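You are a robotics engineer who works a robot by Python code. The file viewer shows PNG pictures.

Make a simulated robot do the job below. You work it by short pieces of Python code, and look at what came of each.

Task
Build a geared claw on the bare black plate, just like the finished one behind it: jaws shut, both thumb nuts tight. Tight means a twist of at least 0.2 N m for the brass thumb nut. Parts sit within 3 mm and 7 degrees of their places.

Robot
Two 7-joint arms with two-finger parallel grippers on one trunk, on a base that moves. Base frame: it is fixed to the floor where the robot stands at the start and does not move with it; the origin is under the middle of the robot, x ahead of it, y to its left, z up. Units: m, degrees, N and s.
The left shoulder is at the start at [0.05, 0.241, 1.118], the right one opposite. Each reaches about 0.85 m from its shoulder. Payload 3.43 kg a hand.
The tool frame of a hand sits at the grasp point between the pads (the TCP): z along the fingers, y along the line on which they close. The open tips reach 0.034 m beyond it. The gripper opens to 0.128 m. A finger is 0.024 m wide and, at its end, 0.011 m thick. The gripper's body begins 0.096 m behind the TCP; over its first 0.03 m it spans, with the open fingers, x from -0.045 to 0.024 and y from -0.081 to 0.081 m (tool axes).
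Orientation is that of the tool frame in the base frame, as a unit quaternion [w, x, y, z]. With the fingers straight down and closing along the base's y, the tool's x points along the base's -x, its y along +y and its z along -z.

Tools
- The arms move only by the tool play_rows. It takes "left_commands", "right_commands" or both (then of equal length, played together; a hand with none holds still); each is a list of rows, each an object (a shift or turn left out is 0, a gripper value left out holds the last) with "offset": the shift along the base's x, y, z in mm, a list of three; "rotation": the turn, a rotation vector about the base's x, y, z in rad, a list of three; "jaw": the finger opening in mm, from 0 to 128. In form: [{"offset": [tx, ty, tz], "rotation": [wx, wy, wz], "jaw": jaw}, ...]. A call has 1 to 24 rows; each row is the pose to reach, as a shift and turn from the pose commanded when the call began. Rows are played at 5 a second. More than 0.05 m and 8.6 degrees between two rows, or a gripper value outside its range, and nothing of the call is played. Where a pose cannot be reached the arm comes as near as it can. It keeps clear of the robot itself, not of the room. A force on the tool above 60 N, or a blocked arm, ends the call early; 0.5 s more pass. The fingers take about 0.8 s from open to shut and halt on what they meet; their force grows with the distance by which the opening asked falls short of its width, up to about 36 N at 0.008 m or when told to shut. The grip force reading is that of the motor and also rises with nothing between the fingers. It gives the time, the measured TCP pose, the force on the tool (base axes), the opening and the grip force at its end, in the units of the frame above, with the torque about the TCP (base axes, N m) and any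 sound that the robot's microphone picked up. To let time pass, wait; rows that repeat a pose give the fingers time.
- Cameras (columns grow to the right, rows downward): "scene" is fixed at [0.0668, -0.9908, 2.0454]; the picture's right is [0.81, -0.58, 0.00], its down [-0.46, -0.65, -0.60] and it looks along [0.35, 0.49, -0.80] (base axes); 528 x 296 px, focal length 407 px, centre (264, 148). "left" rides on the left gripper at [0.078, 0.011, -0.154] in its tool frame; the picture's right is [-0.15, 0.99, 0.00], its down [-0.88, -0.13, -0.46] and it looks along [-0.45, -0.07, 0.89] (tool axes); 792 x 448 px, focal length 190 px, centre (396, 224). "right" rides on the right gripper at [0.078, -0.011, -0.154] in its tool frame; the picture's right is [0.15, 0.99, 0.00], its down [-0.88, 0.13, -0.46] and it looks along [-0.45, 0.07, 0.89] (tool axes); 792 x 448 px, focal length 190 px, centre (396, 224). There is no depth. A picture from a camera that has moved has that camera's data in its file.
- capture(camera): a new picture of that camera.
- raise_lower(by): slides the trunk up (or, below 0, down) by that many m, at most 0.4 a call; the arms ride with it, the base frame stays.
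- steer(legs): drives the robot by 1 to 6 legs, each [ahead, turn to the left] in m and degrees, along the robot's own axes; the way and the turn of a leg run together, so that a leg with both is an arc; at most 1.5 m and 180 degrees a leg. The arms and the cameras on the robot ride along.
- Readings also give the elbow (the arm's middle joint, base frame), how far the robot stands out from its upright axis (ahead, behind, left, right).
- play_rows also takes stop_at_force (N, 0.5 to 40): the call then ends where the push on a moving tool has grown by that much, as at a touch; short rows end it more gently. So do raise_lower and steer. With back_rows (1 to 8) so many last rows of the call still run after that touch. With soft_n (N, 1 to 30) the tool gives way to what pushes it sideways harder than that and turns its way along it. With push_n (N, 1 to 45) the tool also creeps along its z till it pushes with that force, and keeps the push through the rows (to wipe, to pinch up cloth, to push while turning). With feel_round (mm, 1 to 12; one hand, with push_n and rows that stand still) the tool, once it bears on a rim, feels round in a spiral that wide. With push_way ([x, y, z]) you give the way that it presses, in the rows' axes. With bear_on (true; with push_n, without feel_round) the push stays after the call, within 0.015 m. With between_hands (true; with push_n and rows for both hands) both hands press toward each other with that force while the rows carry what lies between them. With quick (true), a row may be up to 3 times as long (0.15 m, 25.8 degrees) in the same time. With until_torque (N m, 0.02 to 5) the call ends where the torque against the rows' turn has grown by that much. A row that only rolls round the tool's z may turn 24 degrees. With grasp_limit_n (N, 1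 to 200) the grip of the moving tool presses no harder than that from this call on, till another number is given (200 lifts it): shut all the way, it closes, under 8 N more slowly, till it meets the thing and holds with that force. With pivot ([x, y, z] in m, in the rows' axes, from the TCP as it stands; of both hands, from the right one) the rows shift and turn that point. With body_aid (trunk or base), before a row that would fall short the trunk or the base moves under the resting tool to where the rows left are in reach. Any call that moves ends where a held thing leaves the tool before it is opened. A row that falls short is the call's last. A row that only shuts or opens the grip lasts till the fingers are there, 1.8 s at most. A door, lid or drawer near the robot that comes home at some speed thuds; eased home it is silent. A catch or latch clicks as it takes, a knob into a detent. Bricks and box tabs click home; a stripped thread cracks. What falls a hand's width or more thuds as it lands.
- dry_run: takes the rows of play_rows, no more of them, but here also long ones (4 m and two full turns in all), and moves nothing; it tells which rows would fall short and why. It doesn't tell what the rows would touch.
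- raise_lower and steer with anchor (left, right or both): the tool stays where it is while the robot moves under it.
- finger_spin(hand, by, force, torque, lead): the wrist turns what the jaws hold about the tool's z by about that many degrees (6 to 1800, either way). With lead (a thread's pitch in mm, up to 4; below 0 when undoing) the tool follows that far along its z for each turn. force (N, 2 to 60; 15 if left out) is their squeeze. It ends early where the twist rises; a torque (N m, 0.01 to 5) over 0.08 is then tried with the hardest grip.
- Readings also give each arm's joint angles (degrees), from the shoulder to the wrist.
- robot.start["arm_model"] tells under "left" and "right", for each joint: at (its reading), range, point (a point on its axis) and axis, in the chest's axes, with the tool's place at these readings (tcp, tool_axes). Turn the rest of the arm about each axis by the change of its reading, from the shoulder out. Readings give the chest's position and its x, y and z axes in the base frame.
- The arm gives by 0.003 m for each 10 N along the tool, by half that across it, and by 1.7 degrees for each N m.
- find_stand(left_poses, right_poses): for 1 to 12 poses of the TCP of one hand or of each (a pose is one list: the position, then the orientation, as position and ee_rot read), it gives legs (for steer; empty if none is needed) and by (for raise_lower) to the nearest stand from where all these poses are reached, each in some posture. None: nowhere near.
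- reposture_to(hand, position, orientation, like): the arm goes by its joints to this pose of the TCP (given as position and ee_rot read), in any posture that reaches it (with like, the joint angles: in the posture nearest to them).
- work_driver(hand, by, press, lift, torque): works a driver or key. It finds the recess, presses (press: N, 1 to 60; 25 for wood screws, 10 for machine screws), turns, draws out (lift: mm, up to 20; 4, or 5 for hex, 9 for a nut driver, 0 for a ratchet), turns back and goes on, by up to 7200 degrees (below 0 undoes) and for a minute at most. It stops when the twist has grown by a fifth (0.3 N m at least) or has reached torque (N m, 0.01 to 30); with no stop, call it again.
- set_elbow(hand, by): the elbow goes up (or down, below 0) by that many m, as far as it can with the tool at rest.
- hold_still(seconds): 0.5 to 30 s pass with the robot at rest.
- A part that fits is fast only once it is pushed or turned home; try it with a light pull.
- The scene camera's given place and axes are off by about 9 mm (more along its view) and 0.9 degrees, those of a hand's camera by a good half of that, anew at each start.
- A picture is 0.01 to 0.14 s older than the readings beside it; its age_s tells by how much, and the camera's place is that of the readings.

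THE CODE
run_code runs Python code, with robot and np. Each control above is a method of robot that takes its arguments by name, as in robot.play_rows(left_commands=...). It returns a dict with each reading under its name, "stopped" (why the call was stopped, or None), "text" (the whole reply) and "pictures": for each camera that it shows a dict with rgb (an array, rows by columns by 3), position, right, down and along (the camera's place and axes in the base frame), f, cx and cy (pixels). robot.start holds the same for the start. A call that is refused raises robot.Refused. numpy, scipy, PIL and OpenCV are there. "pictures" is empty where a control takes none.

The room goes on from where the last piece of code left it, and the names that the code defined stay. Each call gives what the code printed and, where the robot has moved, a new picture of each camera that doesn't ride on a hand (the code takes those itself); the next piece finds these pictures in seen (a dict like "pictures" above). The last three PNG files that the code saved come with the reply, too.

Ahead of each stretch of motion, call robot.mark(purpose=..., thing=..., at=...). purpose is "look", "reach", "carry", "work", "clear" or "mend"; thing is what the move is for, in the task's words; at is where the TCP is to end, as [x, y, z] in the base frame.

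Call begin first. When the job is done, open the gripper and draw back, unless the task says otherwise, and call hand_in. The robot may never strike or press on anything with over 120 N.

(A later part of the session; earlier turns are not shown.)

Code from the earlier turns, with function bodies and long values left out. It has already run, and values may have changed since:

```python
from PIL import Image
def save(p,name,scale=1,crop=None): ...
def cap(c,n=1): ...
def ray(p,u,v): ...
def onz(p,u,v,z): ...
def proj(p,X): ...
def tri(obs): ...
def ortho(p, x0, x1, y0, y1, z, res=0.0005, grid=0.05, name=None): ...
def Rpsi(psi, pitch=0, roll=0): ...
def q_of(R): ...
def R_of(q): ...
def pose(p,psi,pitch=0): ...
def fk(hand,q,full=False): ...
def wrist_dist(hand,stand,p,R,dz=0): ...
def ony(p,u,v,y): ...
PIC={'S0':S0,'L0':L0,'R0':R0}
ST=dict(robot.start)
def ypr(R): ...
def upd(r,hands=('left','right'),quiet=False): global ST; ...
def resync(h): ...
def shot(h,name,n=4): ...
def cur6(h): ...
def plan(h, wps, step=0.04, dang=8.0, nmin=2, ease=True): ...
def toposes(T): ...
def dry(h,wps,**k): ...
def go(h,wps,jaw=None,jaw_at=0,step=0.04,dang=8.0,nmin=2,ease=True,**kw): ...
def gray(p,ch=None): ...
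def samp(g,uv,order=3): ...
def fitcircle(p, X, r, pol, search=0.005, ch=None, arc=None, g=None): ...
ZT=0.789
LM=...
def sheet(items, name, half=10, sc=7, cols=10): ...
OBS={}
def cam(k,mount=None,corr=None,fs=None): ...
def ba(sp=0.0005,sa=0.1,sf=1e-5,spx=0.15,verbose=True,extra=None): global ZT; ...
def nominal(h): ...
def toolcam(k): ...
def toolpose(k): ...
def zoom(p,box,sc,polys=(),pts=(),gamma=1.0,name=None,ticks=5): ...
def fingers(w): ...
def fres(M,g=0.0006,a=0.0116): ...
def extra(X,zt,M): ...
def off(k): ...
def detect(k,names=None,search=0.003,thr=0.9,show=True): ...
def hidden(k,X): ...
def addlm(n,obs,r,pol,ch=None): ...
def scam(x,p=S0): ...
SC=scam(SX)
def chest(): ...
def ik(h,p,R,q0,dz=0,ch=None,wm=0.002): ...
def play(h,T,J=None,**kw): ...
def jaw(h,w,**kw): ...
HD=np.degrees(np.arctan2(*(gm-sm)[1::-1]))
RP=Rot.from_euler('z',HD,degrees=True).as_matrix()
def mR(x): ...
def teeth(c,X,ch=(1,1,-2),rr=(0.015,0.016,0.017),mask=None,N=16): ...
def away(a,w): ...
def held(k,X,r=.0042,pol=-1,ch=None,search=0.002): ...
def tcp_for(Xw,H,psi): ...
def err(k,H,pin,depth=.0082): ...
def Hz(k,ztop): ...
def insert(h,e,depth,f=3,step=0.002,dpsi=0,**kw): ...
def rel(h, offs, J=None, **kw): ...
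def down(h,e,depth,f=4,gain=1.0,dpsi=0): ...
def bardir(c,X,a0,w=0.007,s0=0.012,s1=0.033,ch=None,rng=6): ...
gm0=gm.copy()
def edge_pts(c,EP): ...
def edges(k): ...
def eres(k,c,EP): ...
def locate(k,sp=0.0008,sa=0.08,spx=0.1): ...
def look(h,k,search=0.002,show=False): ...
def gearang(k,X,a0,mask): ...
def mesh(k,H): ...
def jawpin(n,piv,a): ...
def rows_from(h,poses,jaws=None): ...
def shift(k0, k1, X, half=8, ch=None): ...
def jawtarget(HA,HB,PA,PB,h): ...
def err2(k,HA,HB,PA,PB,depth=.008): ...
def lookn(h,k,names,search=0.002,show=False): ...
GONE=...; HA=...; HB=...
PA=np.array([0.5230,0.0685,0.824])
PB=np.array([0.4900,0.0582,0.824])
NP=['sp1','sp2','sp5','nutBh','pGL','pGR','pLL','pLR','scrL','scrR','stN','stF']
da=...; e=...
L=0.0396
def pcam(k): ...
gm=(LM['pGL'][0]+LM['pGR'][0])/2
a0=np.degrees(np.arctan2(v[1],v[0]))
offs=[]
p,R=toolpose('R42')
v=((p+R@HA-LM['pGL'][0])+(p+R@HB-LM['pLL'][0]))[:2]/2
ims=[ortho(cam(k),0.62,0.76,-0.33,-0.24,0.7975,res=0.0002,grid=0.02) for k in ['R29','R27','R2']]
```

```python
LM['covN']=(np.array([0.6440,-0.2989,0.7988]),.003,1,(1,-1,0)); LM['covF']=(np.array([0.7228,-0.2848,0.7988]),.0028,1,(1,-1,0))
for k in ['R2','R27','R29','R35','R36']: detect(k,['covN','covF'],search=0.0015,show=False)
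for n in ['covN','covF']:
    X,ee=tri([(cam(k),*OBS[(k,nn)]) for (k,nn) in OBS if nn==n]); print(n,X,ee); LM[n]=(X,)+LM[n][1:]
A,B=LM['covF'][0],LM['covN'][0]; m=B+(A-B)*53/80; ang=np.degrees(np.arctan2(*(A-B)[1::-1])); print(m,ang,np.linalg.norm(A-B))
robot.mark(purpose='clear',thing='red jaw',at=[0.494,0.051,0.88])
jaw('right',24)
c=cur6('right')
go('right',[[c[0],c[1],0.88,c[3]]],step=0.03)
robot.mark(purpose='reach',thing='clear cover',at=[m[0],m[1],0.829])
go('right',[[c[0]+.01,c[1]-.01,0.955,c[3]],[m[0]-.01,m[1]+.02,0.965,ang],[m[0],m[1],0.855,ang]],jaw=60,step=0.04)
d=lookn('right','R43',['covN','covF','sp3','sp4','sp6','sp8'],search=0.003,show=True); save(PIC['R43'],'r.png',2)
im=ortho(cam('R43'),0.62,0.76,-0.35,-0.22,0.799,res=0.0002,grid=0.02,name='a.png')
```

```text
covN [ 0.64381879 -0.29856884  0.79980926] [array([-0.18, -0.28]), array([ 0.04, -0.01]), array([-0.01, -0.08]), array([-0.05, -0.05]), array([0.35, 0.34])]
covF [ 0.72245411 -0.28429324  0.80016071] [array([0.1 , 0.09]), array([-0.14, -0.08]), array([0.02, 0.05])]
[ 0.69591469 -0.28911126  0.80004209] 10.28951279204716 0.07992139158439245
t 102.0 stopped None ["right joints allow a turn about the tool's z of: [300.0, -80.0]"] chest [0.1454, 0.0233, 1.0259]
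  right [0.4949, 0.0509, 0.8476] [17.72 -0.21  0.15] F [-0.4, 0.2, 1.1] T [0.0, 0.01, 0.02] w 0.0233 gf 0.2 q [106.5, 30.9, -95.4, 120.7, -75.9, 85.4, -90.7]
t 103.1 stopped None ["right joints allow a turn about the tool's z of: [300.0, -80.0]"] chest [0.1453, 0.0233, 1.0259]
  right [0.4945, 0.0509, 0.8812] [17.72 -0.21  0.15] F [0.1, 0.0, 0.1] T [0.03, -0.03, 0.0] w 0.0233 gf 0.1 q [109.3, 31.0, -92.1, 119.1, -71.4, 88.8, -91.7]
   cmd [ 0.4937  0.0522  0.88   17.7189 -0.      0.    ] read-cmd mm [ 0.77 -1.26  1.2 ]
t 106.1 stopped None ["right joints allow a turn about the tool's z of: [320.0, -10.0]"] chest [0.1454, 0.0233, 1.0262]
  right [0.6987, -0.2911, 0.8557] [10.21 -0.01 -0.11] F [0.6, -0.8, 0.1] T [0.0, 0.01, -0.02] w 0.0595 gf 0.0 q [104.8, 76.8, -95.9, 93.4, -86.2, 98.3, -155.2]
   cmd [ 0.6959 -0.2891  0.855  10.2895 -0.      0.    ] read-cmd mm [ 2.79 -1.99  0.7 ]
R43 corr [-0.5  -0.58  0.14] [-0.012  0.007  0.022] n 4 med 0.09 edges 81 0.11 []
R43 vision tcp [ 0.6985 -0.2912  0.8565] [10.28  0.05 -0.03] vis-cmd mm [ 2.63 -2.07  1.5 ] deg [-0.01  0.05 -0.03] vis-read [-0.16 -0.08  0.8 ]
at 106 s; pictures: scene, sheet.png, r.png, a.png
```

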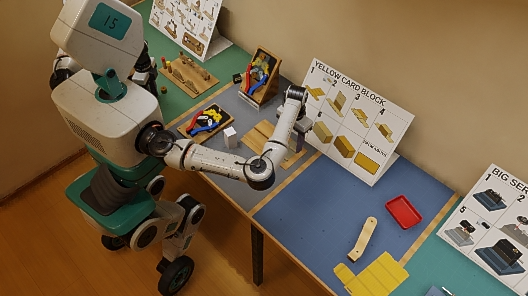

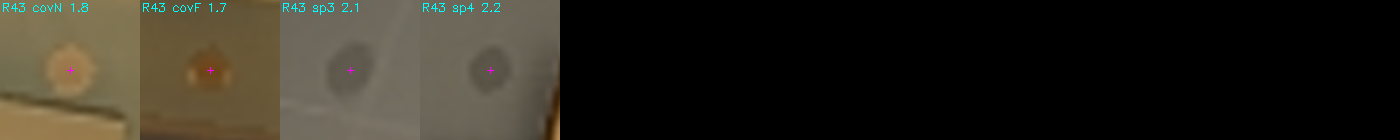

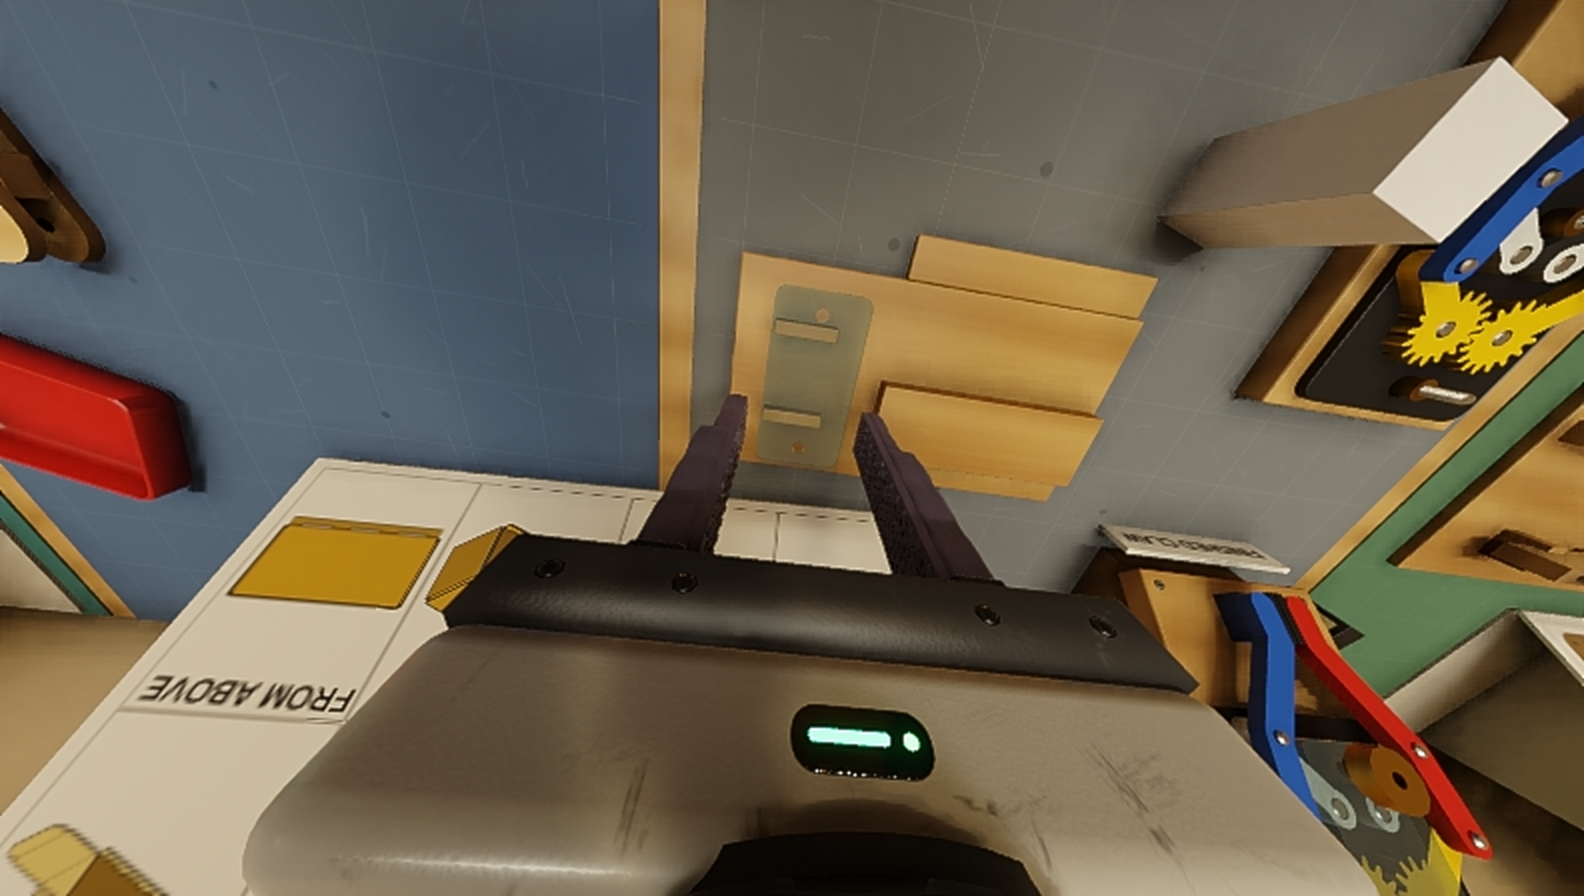

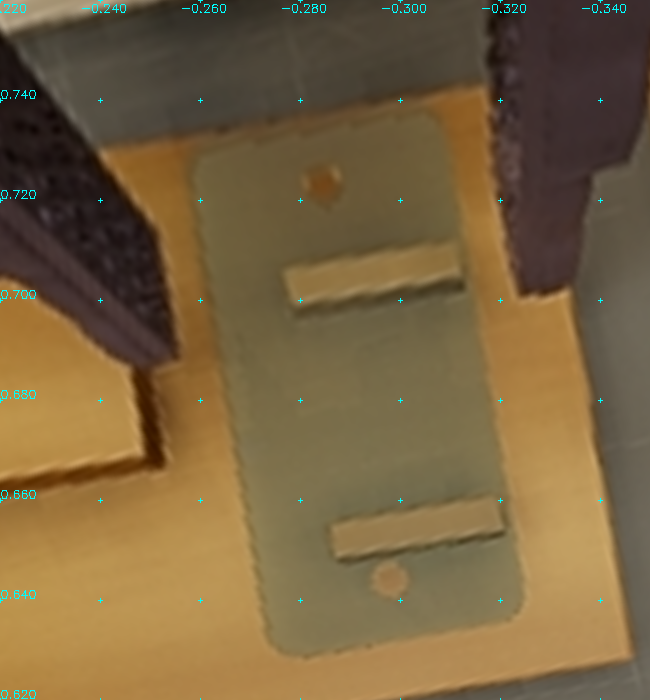

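```python
for n in ['covN','covF']:
    X,ee=tri([(cam(k),*OBS[(k,nn)]) for (k,nn) in OBS if nn==n]); print(n,X); LM[n]=(X,)+LM[n][1:]
A,B=LM['covF'][0],LM['covN'][0]; m=B+(A-B)*53/80; ang=np.degrees(np.arctan2(*(A-B)[1::-1]))
tgt=np.r_[m[:2],0.830,ang,0,0]-d*[.7,.7,1,1,.5,.5]
go('right',[tgt+[0,0,.02,0,0,0],tgt],step=0.005,stop_at_force=4)
d=lookn('right','R44',['covN','covF','sp3','sp4']); p,R=toolpose('R44'); print((R.T@(A-p))*1000,(R.T@(B-p))*1000)
if abs((R.T@(m-p))[1])<0.002 and (R.T@(m-p))[2]<0.0315 and ('R44','covN') in OBS:
    jaw('right',0); GONE|={'covN','covF'}
    d=lookn('right','R45',['sp3','sp4'])
    HB=held('R45',R.T@(B-p),r=.003,pol=1,ch=(1,-1,0)); HA=held('R45',R.T@(A-p),r=.0028,pol=1,ch=(1,-1,0)); print(HA*1000,HB*1000)
    im=np.hstack([zoom(toolcam('R44'),(355,130,455,260),7,gamma=.8),zoom(toolcam('R45'),(355,130,455,260),7,gamma=.8,pts=[HA,HB])]); Image.fromarray(im).save('a.png')
```

```text
covN [ 0.64376446 -0.29833267  0.80027003]
covF [ 0.72270461 -0.28457544  0.79966606]
t 107.8 stopped None ["right joints allow a turn about the tool's z of: [320.0, -10.0]"] chest [0.1454, 0.0233, 1.0261]
  right [0.6937, -0.2891, 0.8294] [ 9.76 -0.    0.  ] F [0.8, 1.1, 0.0] T [0.0, 0.04, 0.0] w 0.0595 gf 0.1 q [101.8, 77.8, -96.9, 95.4, -87.2, 94.5, -153.7]
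   cmd [ 0.6942 -0.2878  0.8285  9.8914 -0.0234  0.013 ] read-cmd mm [-0.52 -1.33  0.9 ]
R44 corr [ 0.48 -1.33  0.65] [ 0.066 -0.001 -0.042] n 4 med 0.07 edges 77 0.1 []
R44 vision tcp [ 0.6945 -0.2885  0.8303] [ 9.74  0.11 -0.05] vis-cmd mm [ 0.23 -0.71  1.79] deg [-0.15  0.13 -0.06] vis-read [0.75 0.62 0.89]
[-28.44758672  -0.90506217  30.6839547 ] [51.68078535 -1.11140787 29.92570107]
t 109.0 stopped None ["right joints allow a turn about the tool's z of: [320.0, -10.0]"] chest [0.1454, 0.0233, 1.0261]
  right [0.6937, -0.2894, 0.8294] [ 9.76 -0.01 -0.11] F [-0.2, 0.0, -0.6] T [-0.02, -0.02, 0.01] w 0.0508 gf 35.8 q [101.8, 77.8, -96.9, 95.4, -87.2, 94.5, -153.7]
R45 corr [ 0.53 -1.34  0.56] [ 0.071  0.018 -0.037] n 2 med 0.06 edges 76 0.11 []
R45 vision tcp [ 0.6945 -0.2888  0.8303] [ 9.72  0.09 -0.09] vis-cmd mm [ 0.25 -1.04  1.78] deg [-0.17  0.12 -0.1 ] vis-read [0.78 0.59 0.88]
[-28.45659408   0.02648524  30.6839547 ] [51.58093794  0.06921042 29.92570107]
at 109 s; pictures: scene, a.png
```

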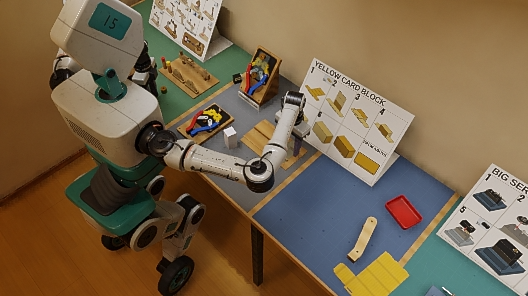

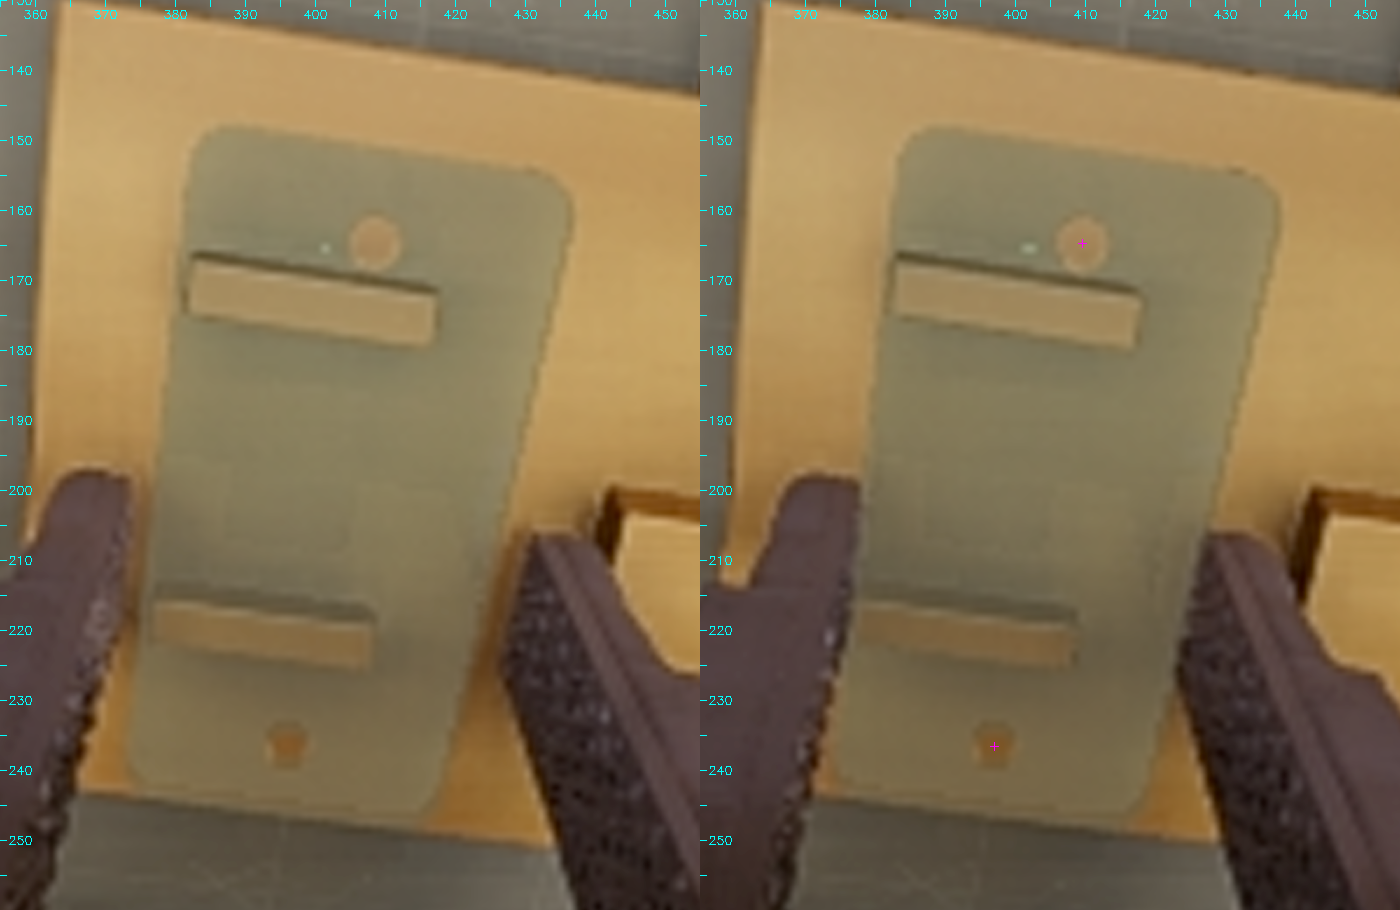

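```python
PA,PB=LM['stF'][0].copy(),LM['stN'][0].copy(); print(PA,PB)
tgt=jawtarget(HA,HB,PA,PB,.002+.004)-np.array([0,0.0003,.0016,0,0.0,0]); print(tgt)
robot.mark(purpose='carry',thing='clear cover',at=[tgt[0],tgt[1],0.846])
c=cur6('right')
wps=[[c[0]-.005,c[1],0.95,c[3]],[tgt[0],tgt[1],0.955,tgt[3]],tgt+[0,0,.05,0,0,0],tgt]
go('right',wps,step=0.038)
NC=['sp1','sp2','sp3','sp5','nutBh','scrL','scrR','pGL','pGR','pLL','pLR']
d=lookn('right','R46',NC,search=0.002,show=True)
e,da=err2('R46',HA,HB,PA,PB,.002)
im=zoom(cam('R46'),(340,110,480,270),7,gamma=.7,name='a.png',pts=[PA,PB,proj(toolcam('R46'),HA),proj(toolcam('R46'),HB)])
```

```text
[0.57473562 0.02297724 0.83078716] [0.49584333 0.00934296 0.830665  ]
[0.54668988 0.01778804 0.86543091 9.83567653 0.         0.        ]
t 112.3 stopped None ["right joints allow a turn about the tool's z of: [290.0, -80.0]"] chest [0.1437, 0.0242, 1.0272]
  right [0.5477, 0.0175, 0.8656] [ 9.76 -0.01 -0.11] F [0.4, -0.3, -0.5] T [0.01, 0.04, 0.0] w 0.0508 gf 36.7 q [106.0, 38.6, -93.6, 116.1, -76.0, 90.4, -94.2]
   cmd [ 0.5467  0.0178  0.8654  9.8357 -0.      0.    ] read-cmd mm [ 1.01 -0.29  0.17]
R46 corr [ 0.48 -0.72 -0.23] [ 0.011 -0.028 -0.007] n 11 med 0.05 edges 21 0.13 [('sp3', [4.2, 1.8])]
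R46 vision tcp [0.5467 0.0183 0.8668] [ 9.78  0.03 -0.11] vis-cmd mm [0.05 0.51 1.36] deg [-0.06  0.03 -0.11] vis-read [-0.96  0.79  1.19]
hole bottom - pin top (mm) [0.07 0.12 3.34]
hole bottom - pin top (mm) [0.08 0.2  4.17]
yaw err -0.06
at 112 s; pictures: scene, sheet.png, a.png
```

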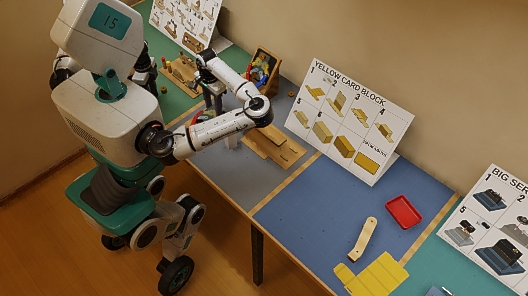

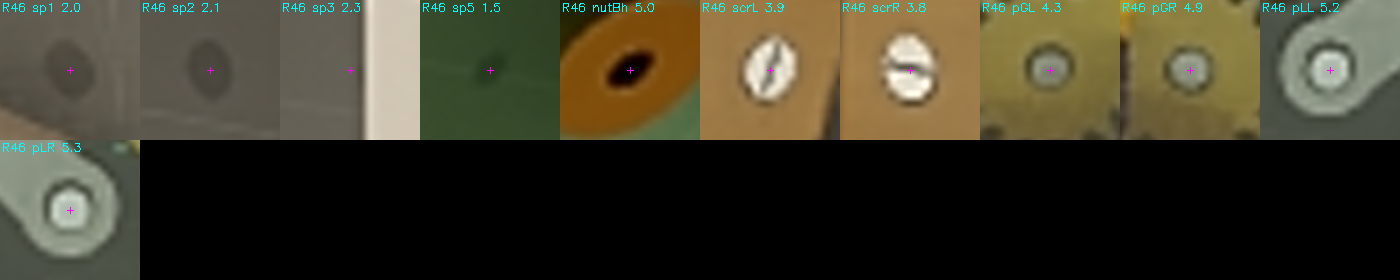

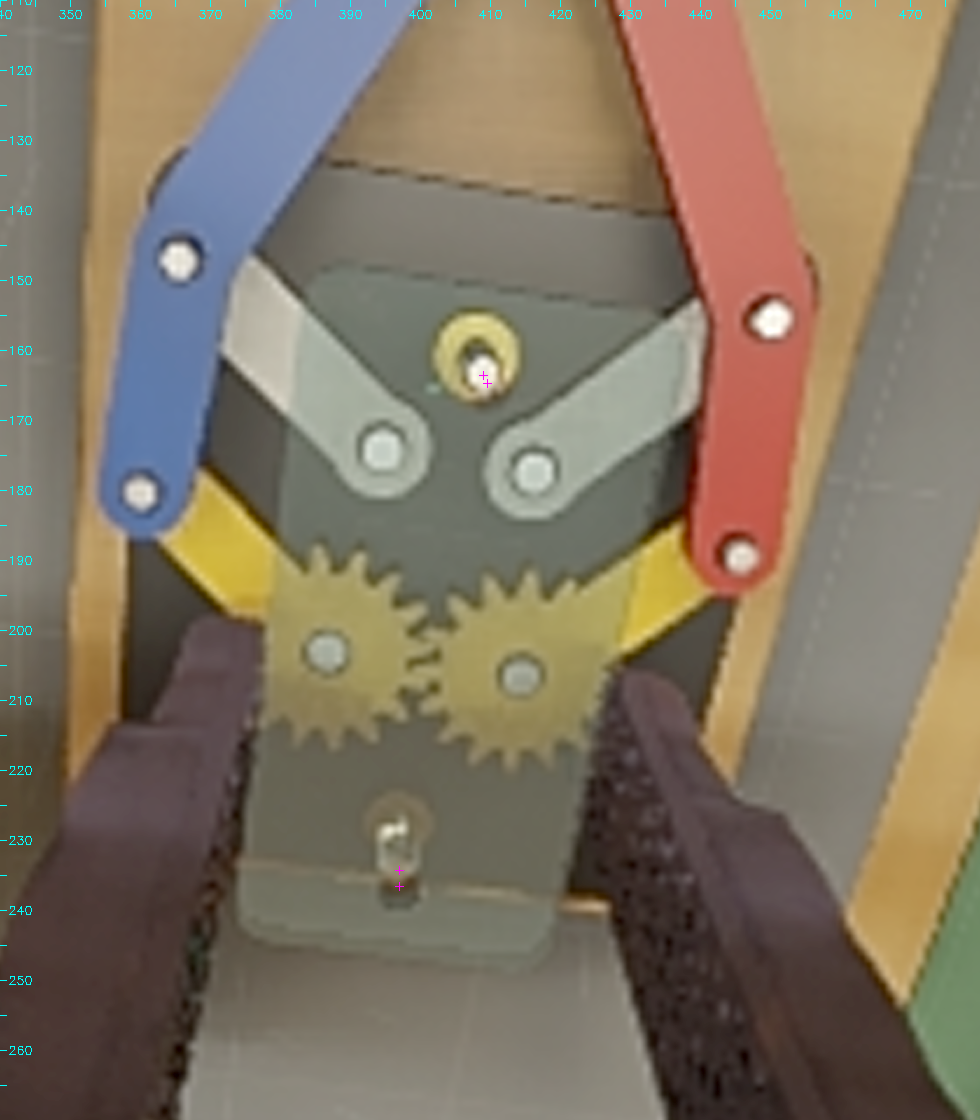

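```python
NC.remove('sp3')
rel('right',[[0,-.1,-z] for z in (2.5,4.5,7,10.5,14,17,19.0)],stop_at_force=4)
d=lookn('right','R47',NC+['stN','stF'],search=0.0015)
e,da=err2('R47',HA,HB,PA,PB,.002)
im=zoom(cam('R47'),(340,110,480,270),7,gamma=.7,name='a.png')
# far nut
addlm('nutF',[('R2',300+87/6,140+713/6)]*2,.003,-1) if False else None
print(onz(cam('R2'),300+87/6,140+713/6,0.7957),onz(SC,160+788/6,30+379/6,0.7957),tri([(cam('R2'),300+87/6,140+713/6),(SC,160+788/6,30+379/6)]))
```

```text
t 114.2 stopped stopped in row 7 (right hand): the force on the tool changed by as much as was asked; the commanded pose now lies on the row's line, as far along as the tool got ["right joints allow a turn about the tool's z of: [290.0, -80.0]", "stopped in row 7 (right hand): the force on the tool changed by as much as was asked; the commanded pose now lies on the row's line, as far along as the tool got"] chest [0.1436, 0.0244, 1.0274]
  right [0.5476, 0.0184, 0.8526] [ 9.76 -0.12 -0.1 ] F [-0.8, 1.0, -0.6] T [0.07, 0.08, -0.02] w 0.0508 gf 35.6 q [105.6, 38.9, -95.6, 116.6, -77.2, 88.5, -94.3]
   RESYNC
R47 corr [-0.27 -1.1   1.82] [ 0.05   0.029 -0.025] n 12 med 0.08 edges 19 0.13 []
R47 vision tcp [0.5472 0.0175 0.854 ] [ 9.76 -0.07 -0.04] vis-cmd mm [-0.39 -0.88  1.43] deg [0.   0.06 0.06] vis-read [-0.39 -0.88  1.43]
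hole bottom - pin top (mm) [ 0.48 -0.64 -9.48]
hole bottom - pin top (mm) [ 0.49 -0.53 -8.5 ]
yaw err -0.08
[ 0.88260719 -0.05331493  0.7957    ] [ 0.88608924 -0.04984445  0.7957    ] (array([ 0.88246076, -0.05317406,  0.79831262]), [array([-0.4 ,  0.83]), array([-0.14,  0.38])])
at 114 s; pictures: scene, a.png
```

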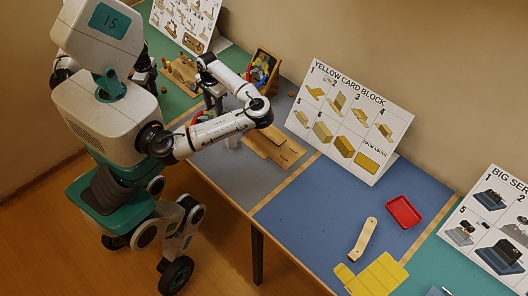

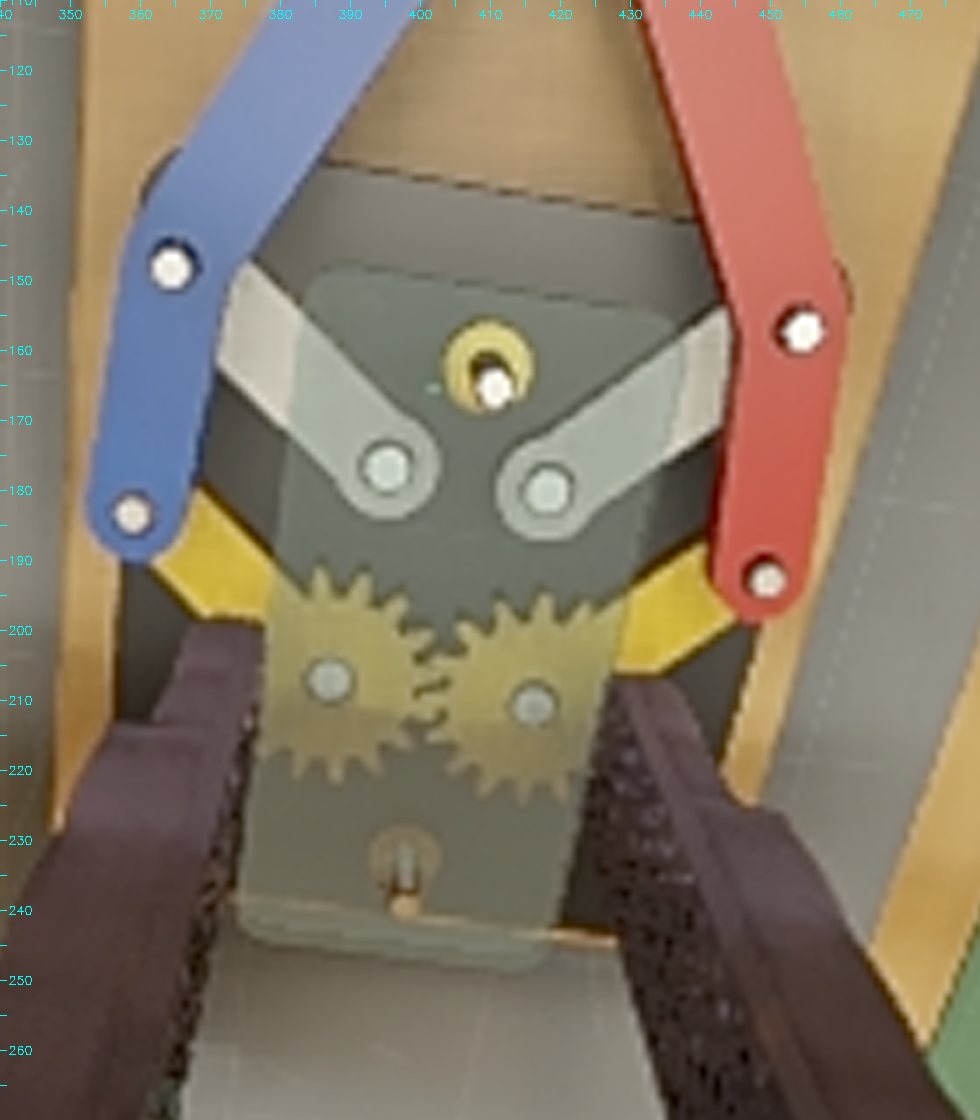

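```python
rel('right',[[-.5,.6,-z] for z in (0.5,2.5,4.5,6.3)],stop_at_force=5)
d=lookn('right','R48',NC+['stN','stF'],search=0.0015)
e,da=err2('R48',HA,HB,PA,PB,.002)
im=zoom(cam('R48'),(340,110,480,270),7,gamma=.7,name='a.png')
```

```text
t 115.2 stopped None ["right joints allow a turn about the tool's z of: [290.0, -80.0]"] chest [0.1437, 0.0242, 1.0274]
  right [0.547, 0.0175, 0.8481] [ 9.76 -0.    0.  ] F [-0.1, -1.7, 2.6] T [0.08, 0.03, -0.01] w 0.0508 gf 35.5 q [105.0, 38.8, -95.9, 116.9, -78.0, 88.0, -94.1]
   cmd [ 0.5471  0.019   0.8463  9.7556 -0.124  -0.1045] read-cmd mm [-0.1 -1.5  1.8]
R48 corr [-0.43  0.8   1.25] [-0.019 -0.02   0.052] n 12 med 0.04 edges 18 0.14 []
R48 vision tcp [0.5473 0.0177 0.8485] [ 9.74  0.   -0.1 ] vis-cmd mm [ 0.17 -1.33  2.24] deg [-0.02  0.13  0.01] vis-read [0.27 0.17 0.44]
hole bottom - pin top (mm) [  0.59  -0.53 -14.93]
hole bottom - pin top (mm) [  0.59  -0.38 -14.06]
yaw err -0.1
at 115 s; pictures: scene, a.png
```

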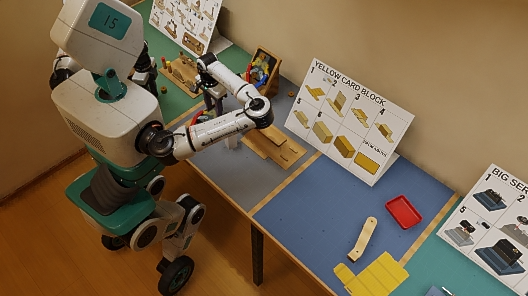

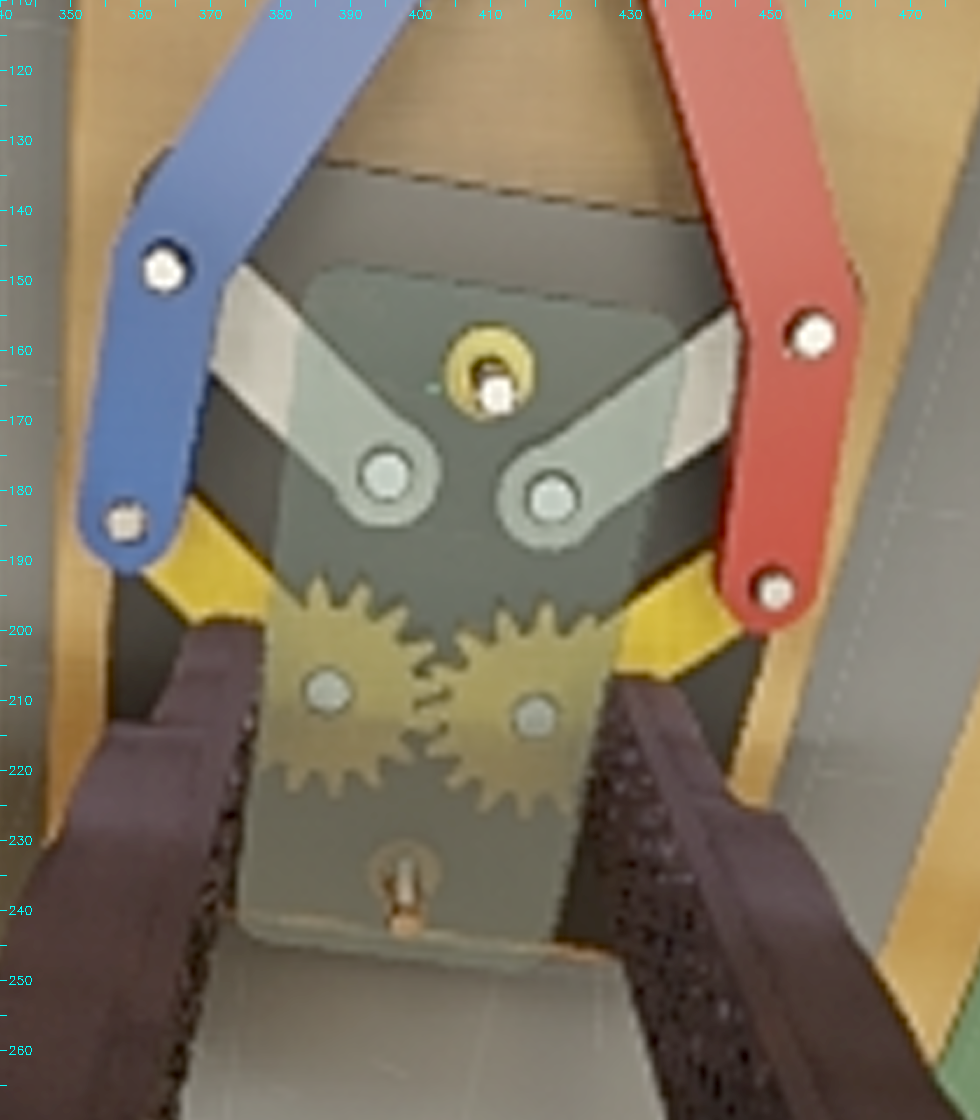

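```python
robot.mark(purpose='clear',thing='clear cover',at=[0.547,0.018,0.89])
rel('right',[[.3,-.8,.3]],J=[60])
c=cur6('right')
go('right',[[c[0],c[1],0.89,c[3]]],step=0.03)
d=lookn('right','R49',NC+['stN','stF'],search=0.0015)
im=ortho(pcam('R49'),-0.15,0.06,-0.065,0.065,0.818,res=0.00018,grid=0.02,name='a.png')
print('sign top left',tri([(SC,944/3,174/3),(cam('L1'),306/2,755/2)]),'bottom left',tri([(cam('R2'),619/2,332/2),(cam('R4'),493/2,313/2),(cam('L1'),469/2,451/2)]))
print(ST['right_gripper_width'])
```

```text
t 116.0 stopped None ["right joints allow a turn about the tool's z of: [290.0, -80.0]"] chest [0.1436, 0.0243, 1.0274]
  right [0.5478, 0.0171, 0.8483] [ 9.76 -0.    0.  ] F [-0.6, -0.8, 3.9] T [0.07, 0.02, 0.03] w 0.0598 gf 0.0 q [104.9, 39.0, -95.9, 116.8, -78.1, 88.0, -94.3]
   cmd [ 0.5474  0.0182  0.8466  9.7556 -0.124  -0.1045] read-cmd mm [ 0.4 -1.1  1.7]
t 117.0 stopped None ["right joints allow a turn about the tool's z of: [290.0, -80.0]"] chest [0.1438, 0.0243, 1.0273]
  right [0.5474, 0.018, 0.889] [ 9.76 -0.    0.  ] F [0.5, -0.1, 0.0] T [0.0, -0.03, 0.0] w 0.0599 gf 0.0 q [108.5, 38.6, -92.3, 114.9, -73.0, 92.4, -94.9]
   cmd [ 0.5474  0.0182  0.89    9.7556 -0.      0.    ] read-cmd mm [ 0.  -0.2 -1. ]
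R49 corr [-0.47  0.37  0.2 ] [-0.006  0.015  0.004] n 12 med 0.06 edges 17 0.12 []
R49 vision tcp [0.5471 0.0172 0.8897] [ 9.76  0.05 -0.05] vis-cmd mm [-0.28 -0.98 -0.34] deg [ 0.    0.05 -0.05] vis-read [-0.28 -0.78  0.66]
sign top left (array([ 0.9033265 , -0.14369663,  1.04585668]), [array([ 0.07, -0.17]), array([ 0.11, -0.51])]) bottom left (array([ 0.75558724, -0.17358353,  0.78474434]), [array([0.13, 0.33]), array([-0.86, -0.26]), array([ 0.14, -0.21])])
0.0599
at 117 s; pictures: scene, a.png
```

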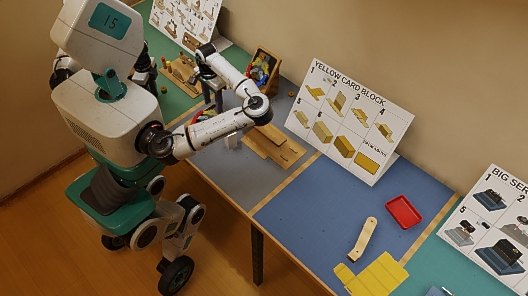

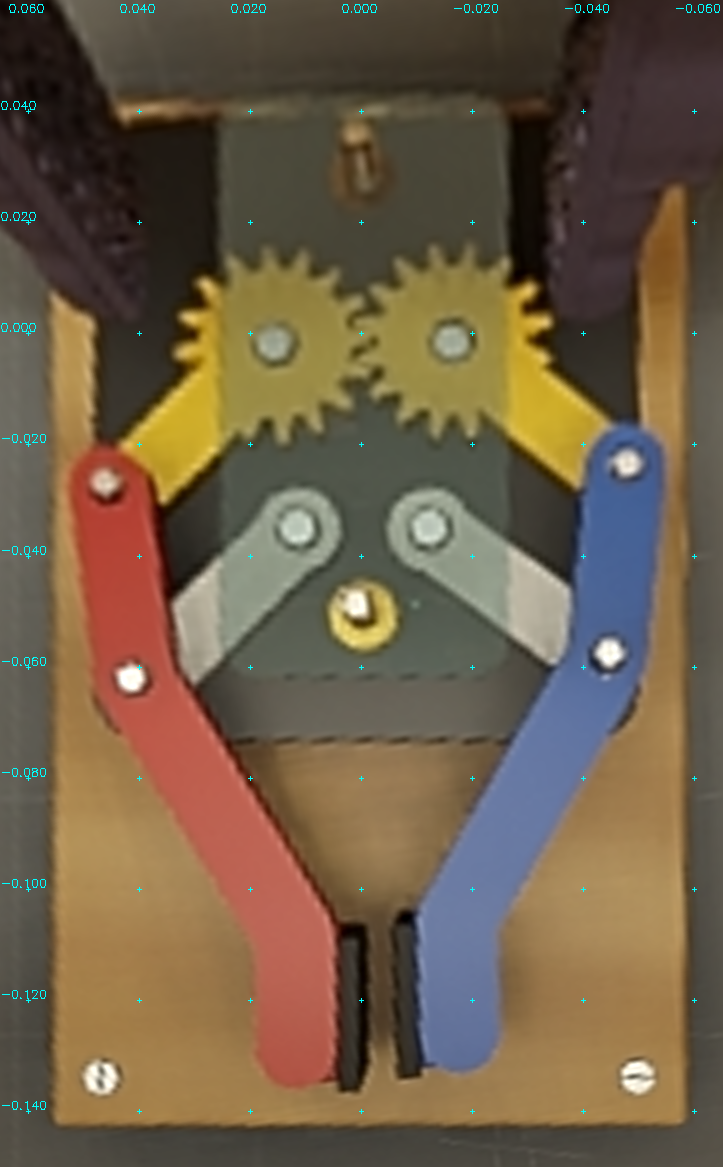

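```python
robot.mark(purpose='reach',thing='far brass thumb nut',at=[0.883,-0.053,0.821])
c=cur6('right')
go('right',[[c[0]+.02,c[1]-.02,0.98,c[3]],[0.68,-0.09,1.015,3],[0.775,-0.087,1.01,0]],jaw=40,step=0.04)
shot('right','R50',8); detect('R50',['stF','sp4']); d=locate('R50'); save(PIC['R50'],'r.png',2)
shot('scene','S3',6); save(PIC['S3'],'s.png',8,(200,0,350,130))
```

```text
t 119.3 stopped None ["right joints allow a turn about the tool's z of: [320.0, -30.0]"] chest [0.1443, 0.0232, 1.029]
  right [0.7732, -0.0894, 1.0082] [ 0.11 -0.11  0.  ] F [0.3, 0.4, -0.6] T [-0.03, -0.01, 0.0] w 0.0398 gf 0.1 q [117.4, 33.3, -99.9, 55.0, -74.2, 107.4, -139.6]
   cmd [ 0.775 -0.087  1.01   0.    -0.     0.   ] read-cmd mm [-1.8 -2.4 -1.8]
R50 corr [-0.62  0.83  0.3 ] [0.027 0.032 0.062] n 2 med 0.03 edges 90 0.11 []
R50 vision tcp [ 0.7734 -0.0898  1.0093] [ 0.16  0.1  -0.02] vis-cmd mm [-1.58 -2.79 -0.65] deg [ 0.16  0.1  -0.02] vis-read [ 0.22 -0.39  1.15]
at 119 s; pictures: scene, sheet.png, r.png, s.png
```

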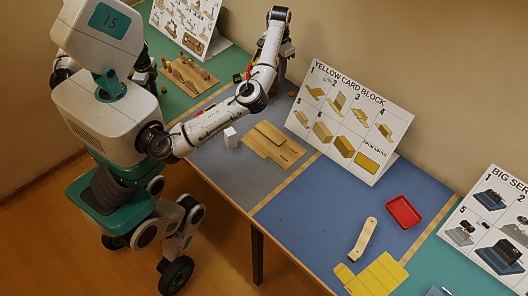

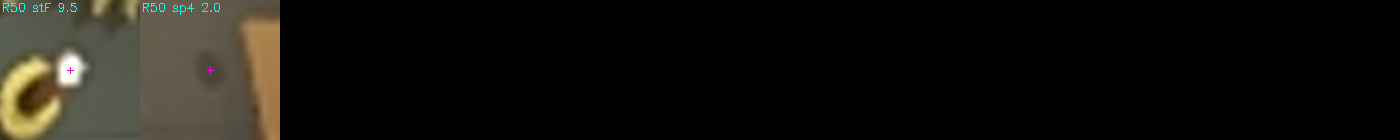

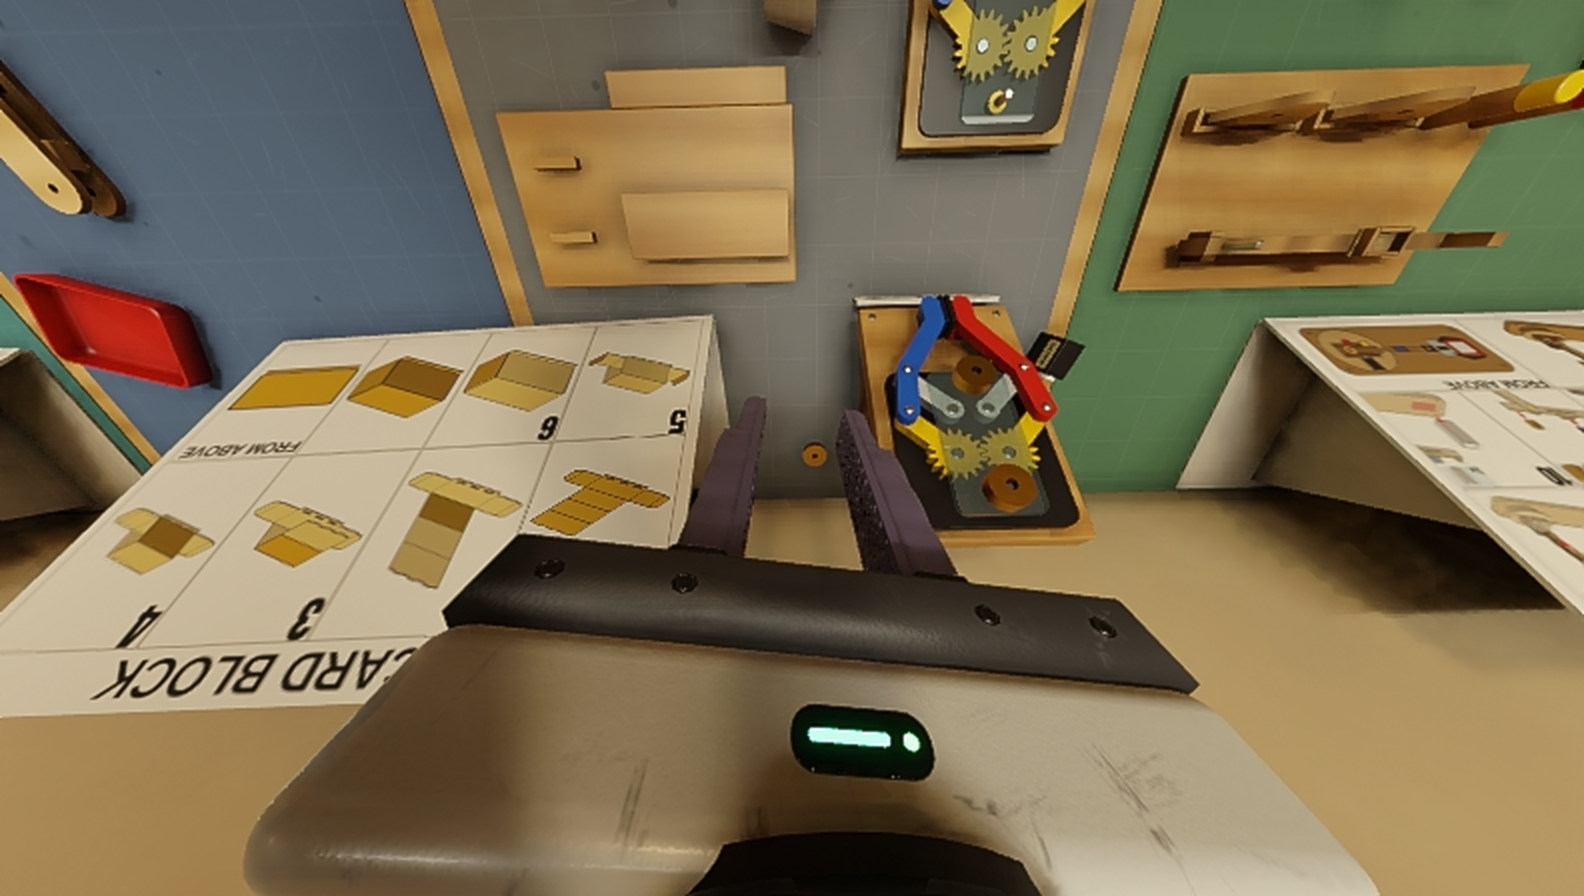

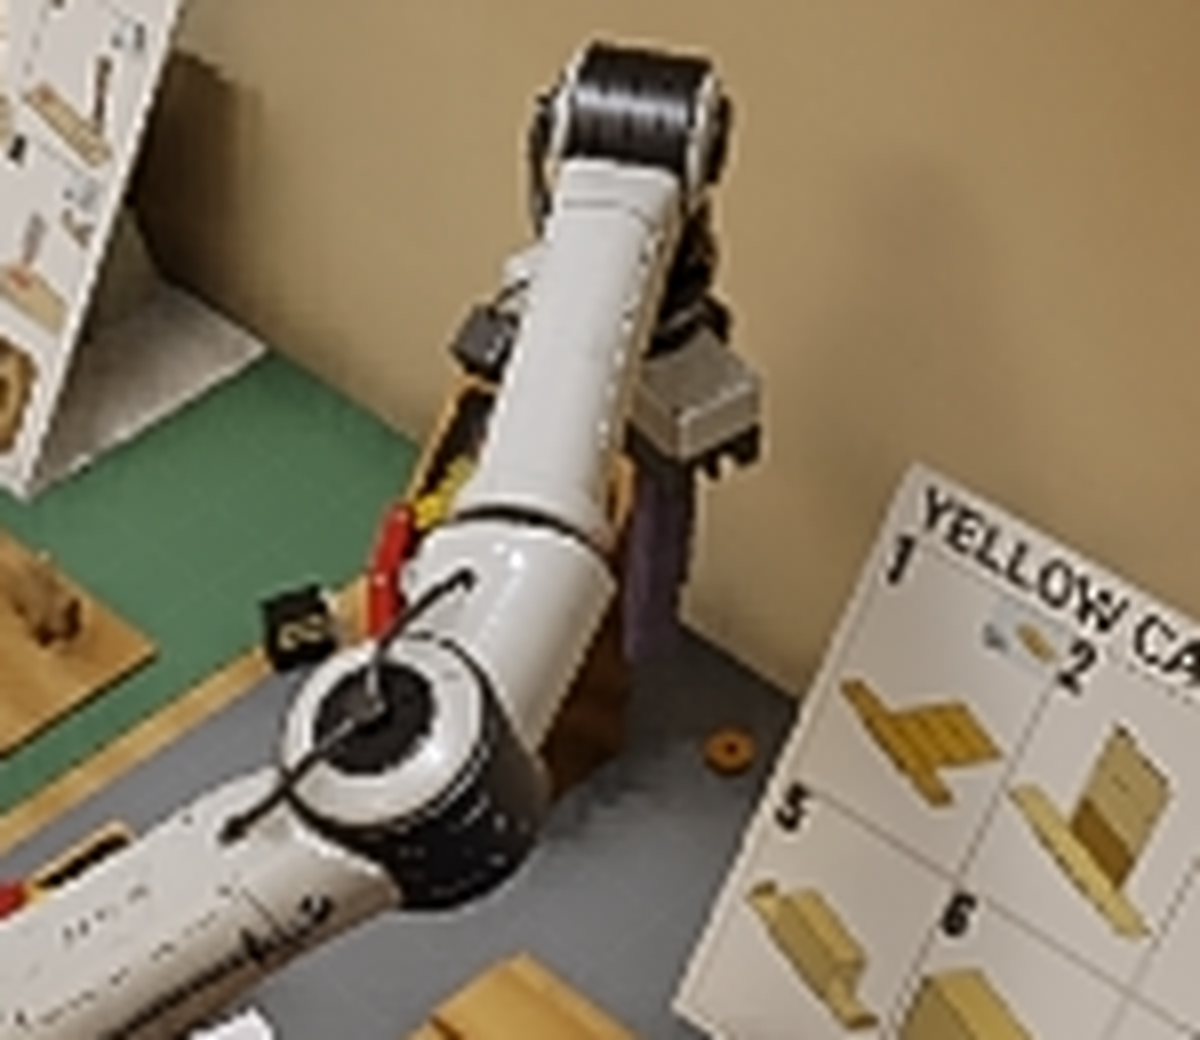

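```python
M0=np.array([0.7852,0.0291,0]); 
def st(X): return (RP.T@(np.array(X)-M0)).round(4)
c50=cam('R50')
addlm('nutF',[('R2',300+87/6,140+713/6),('R50',814/2,456/2)],.003,-1)
for k in ['R2','R50']: detect(k,['nutF'],search=.002,show=False)
X,ee=tri([(cam(k),*OBS[(k,'nutF')]) for k in ['R2','R50']]); LM['nutF']=(X,.003,-1); print('nut',X,st(X),ee,onz(c50,*OBS[('R50','nutF')],0.7957))
print('table back edge',[st(onz(c50,u/2,v/2,ZT)) for u,v in [(790,498.5),(1130,491.5)]],st(onz(cam('L1'),700/2,573/2,ZT)),st(onz(SC,200+740/8,660/8,ZT)))
print('board top-left back',st(tri([(c50,1096/2,539/2),(cam('R8'),1417/2,542/2)])[0]),tri([(c50,1096/2,539/2),(cam('R8'),1417/2,542/2)])[1])
def ont(c,u,v,t):
    o,dd=ray(c,u,v); o=RP.T@(o-M0); dd=RP.T@dd; return (o+dd*(t-o[1])/dd[1]).round(4)
print('scene stand',[ont(SC,225+a/14,40+b/14,-0.06) for a,b in [(785,268),(800,295),(745,765),(755,400)]])
print('sign',st([0.9033,-0.1437,1.046]),st([0.7556,-0.1736,0.785]),ont(c50,691/2,490/2,-0.195))
# gripper end as the scene camera sees it
p,R=toolpose('R50')
def ontool(c,u,v,y):
    o,dd=ray(c,u,v); o=R.T@(o-p); dd=R.T@dd; return (o+dd*(y-o[1])/dd[1]).round(4)
print('housing end',[ontool(SC,200+a/8,b/8,-0.06) for a,b in [(680,412),(757,372),(757,425),(685,462),(752,462)]])
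p,R=toolpose('R3'); print('housing other end',[ontool(cam('L2'),130+a/5,80+b/5,0.06) for a,b in [(415,652),(552,762),(608,722),(475,620),(540,592),(652,690)]])
def tri_tool(obs):
    cs=[]
    for kc,kt,u,v in obs:
        c=cam(kc); p,R=toolpose(kt); cs.append(({**c,'position':R.T@(c['position']-p),'right':R.T@c['right'],'down':R.T@c['down'],'along':R.T@c['along']},u,v))
    return tri(cs)
print(tri_tool([('L2','R3',130+552/5,80+762/5),('L3','R7',735/3,842/3)]),tri_tool([('L2','R3',130+415/5,80+652/5),('L3','R7',668/3,772/3)]))
print('black flap',[ontool(cam('L2'),130+608/5,80+822/5,y) for y in (0.04,0.02,0)])
d=lookn('left','L13',['nutAh','nutBh','sp5'],search=0.003); print(('L13','nutAh') in OBS,LM['nutAh'])
im=zoom(cam('L13'),(360,170,500,235),10,name='a.png')
```

```text
nutF [ 0.8829 -0.0537  0.7954] 0.21
nut [ 0.88272065 -0.0532411   0.79601077] [ 0.0822 -0.0976  0.796 ] [array([0.03, 0.01]), array([-0.03,  0.  ])] [ 0.88286556 -0.0531422   0.7957    ]
table back edge [array([ 0.1471, -0.1265,  0.7818]), array([0.1462, 0.2813, 0.7818])] [0.1467 0.0755 0.7818] [ 0.1493 -0.0451  0.7818]
board top-left back [0.0429 0.0617 0.984 ] [array([-0.52, -0.36]), array([1.49, 0.2 ])]
scene stand [array([ 0.0482, -0.06  ,  0.9841]), array([ 0.0552, -0.06  ,  0.9702]), array([ 0.0415, -0.06  ,  0.7936]), array([ 0.0383, -0.06  ,  0.942 ])]
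sign [ 0.0872 -0.1903  1.046 ] [-0.0634 -0.1948  0.785 ] [ 0.0354 -0.195   0.9331]
housing end [array([ 0.0184, -0.06  , -0.1401]), array([-0.0224, -0.06  , -0.1419]), array([-0.0248, -0.06  , -0.1124]), array([ 0.0141, -0.06  , -0.1111]), array([-0.0237, -0.06  , -0.0926])]
housing other end [array([ 0.0207,  0.06  , -0.1372]), array([-0.0215,  0.06  , -0.1376]), array([-0.021 ,  0.06  , -0.1131]), array([ 0.0219,  0.06  , -0.1155]), array([ 0.0216,  0.06  , -0.0902]), array([-0.0204,  0.06  , -0.0907])]
(array([-0.01893209,  0.03930411, -0.12212719]), [array([-2.13,  0.78]), array([ 2.64, -1.06])]) (array([ 0.02217773,  0.05463799, -0.13304957]), [array([-0.53,  0.16]), array([ 0.67, -0.22])])
black flap [array([-0.0434,  0.04  , -0.1238]), array([-0.0433,  0.02  , -0.1058]), array([-0.0433,  0.    , -0.0877])]
L13 corr [-0.14 -0.31 -0.18] [-0.005  0.004 -0.023] n 2 med 0.02 edges 0  []
L13 vision tcp [0.3768 0.218  0.8593] [-44.94   0.22   0.28] vis-cmd mm [-0.68 -2.7  -0.73] deg [0.06 0.22 0.28] vis-read [-0.52 -0.17 -0.03]
True (array([0.37745675, 0.22072937, 0.79581396]), 0.003, -1)
at 119 s; pictures: a.png
```

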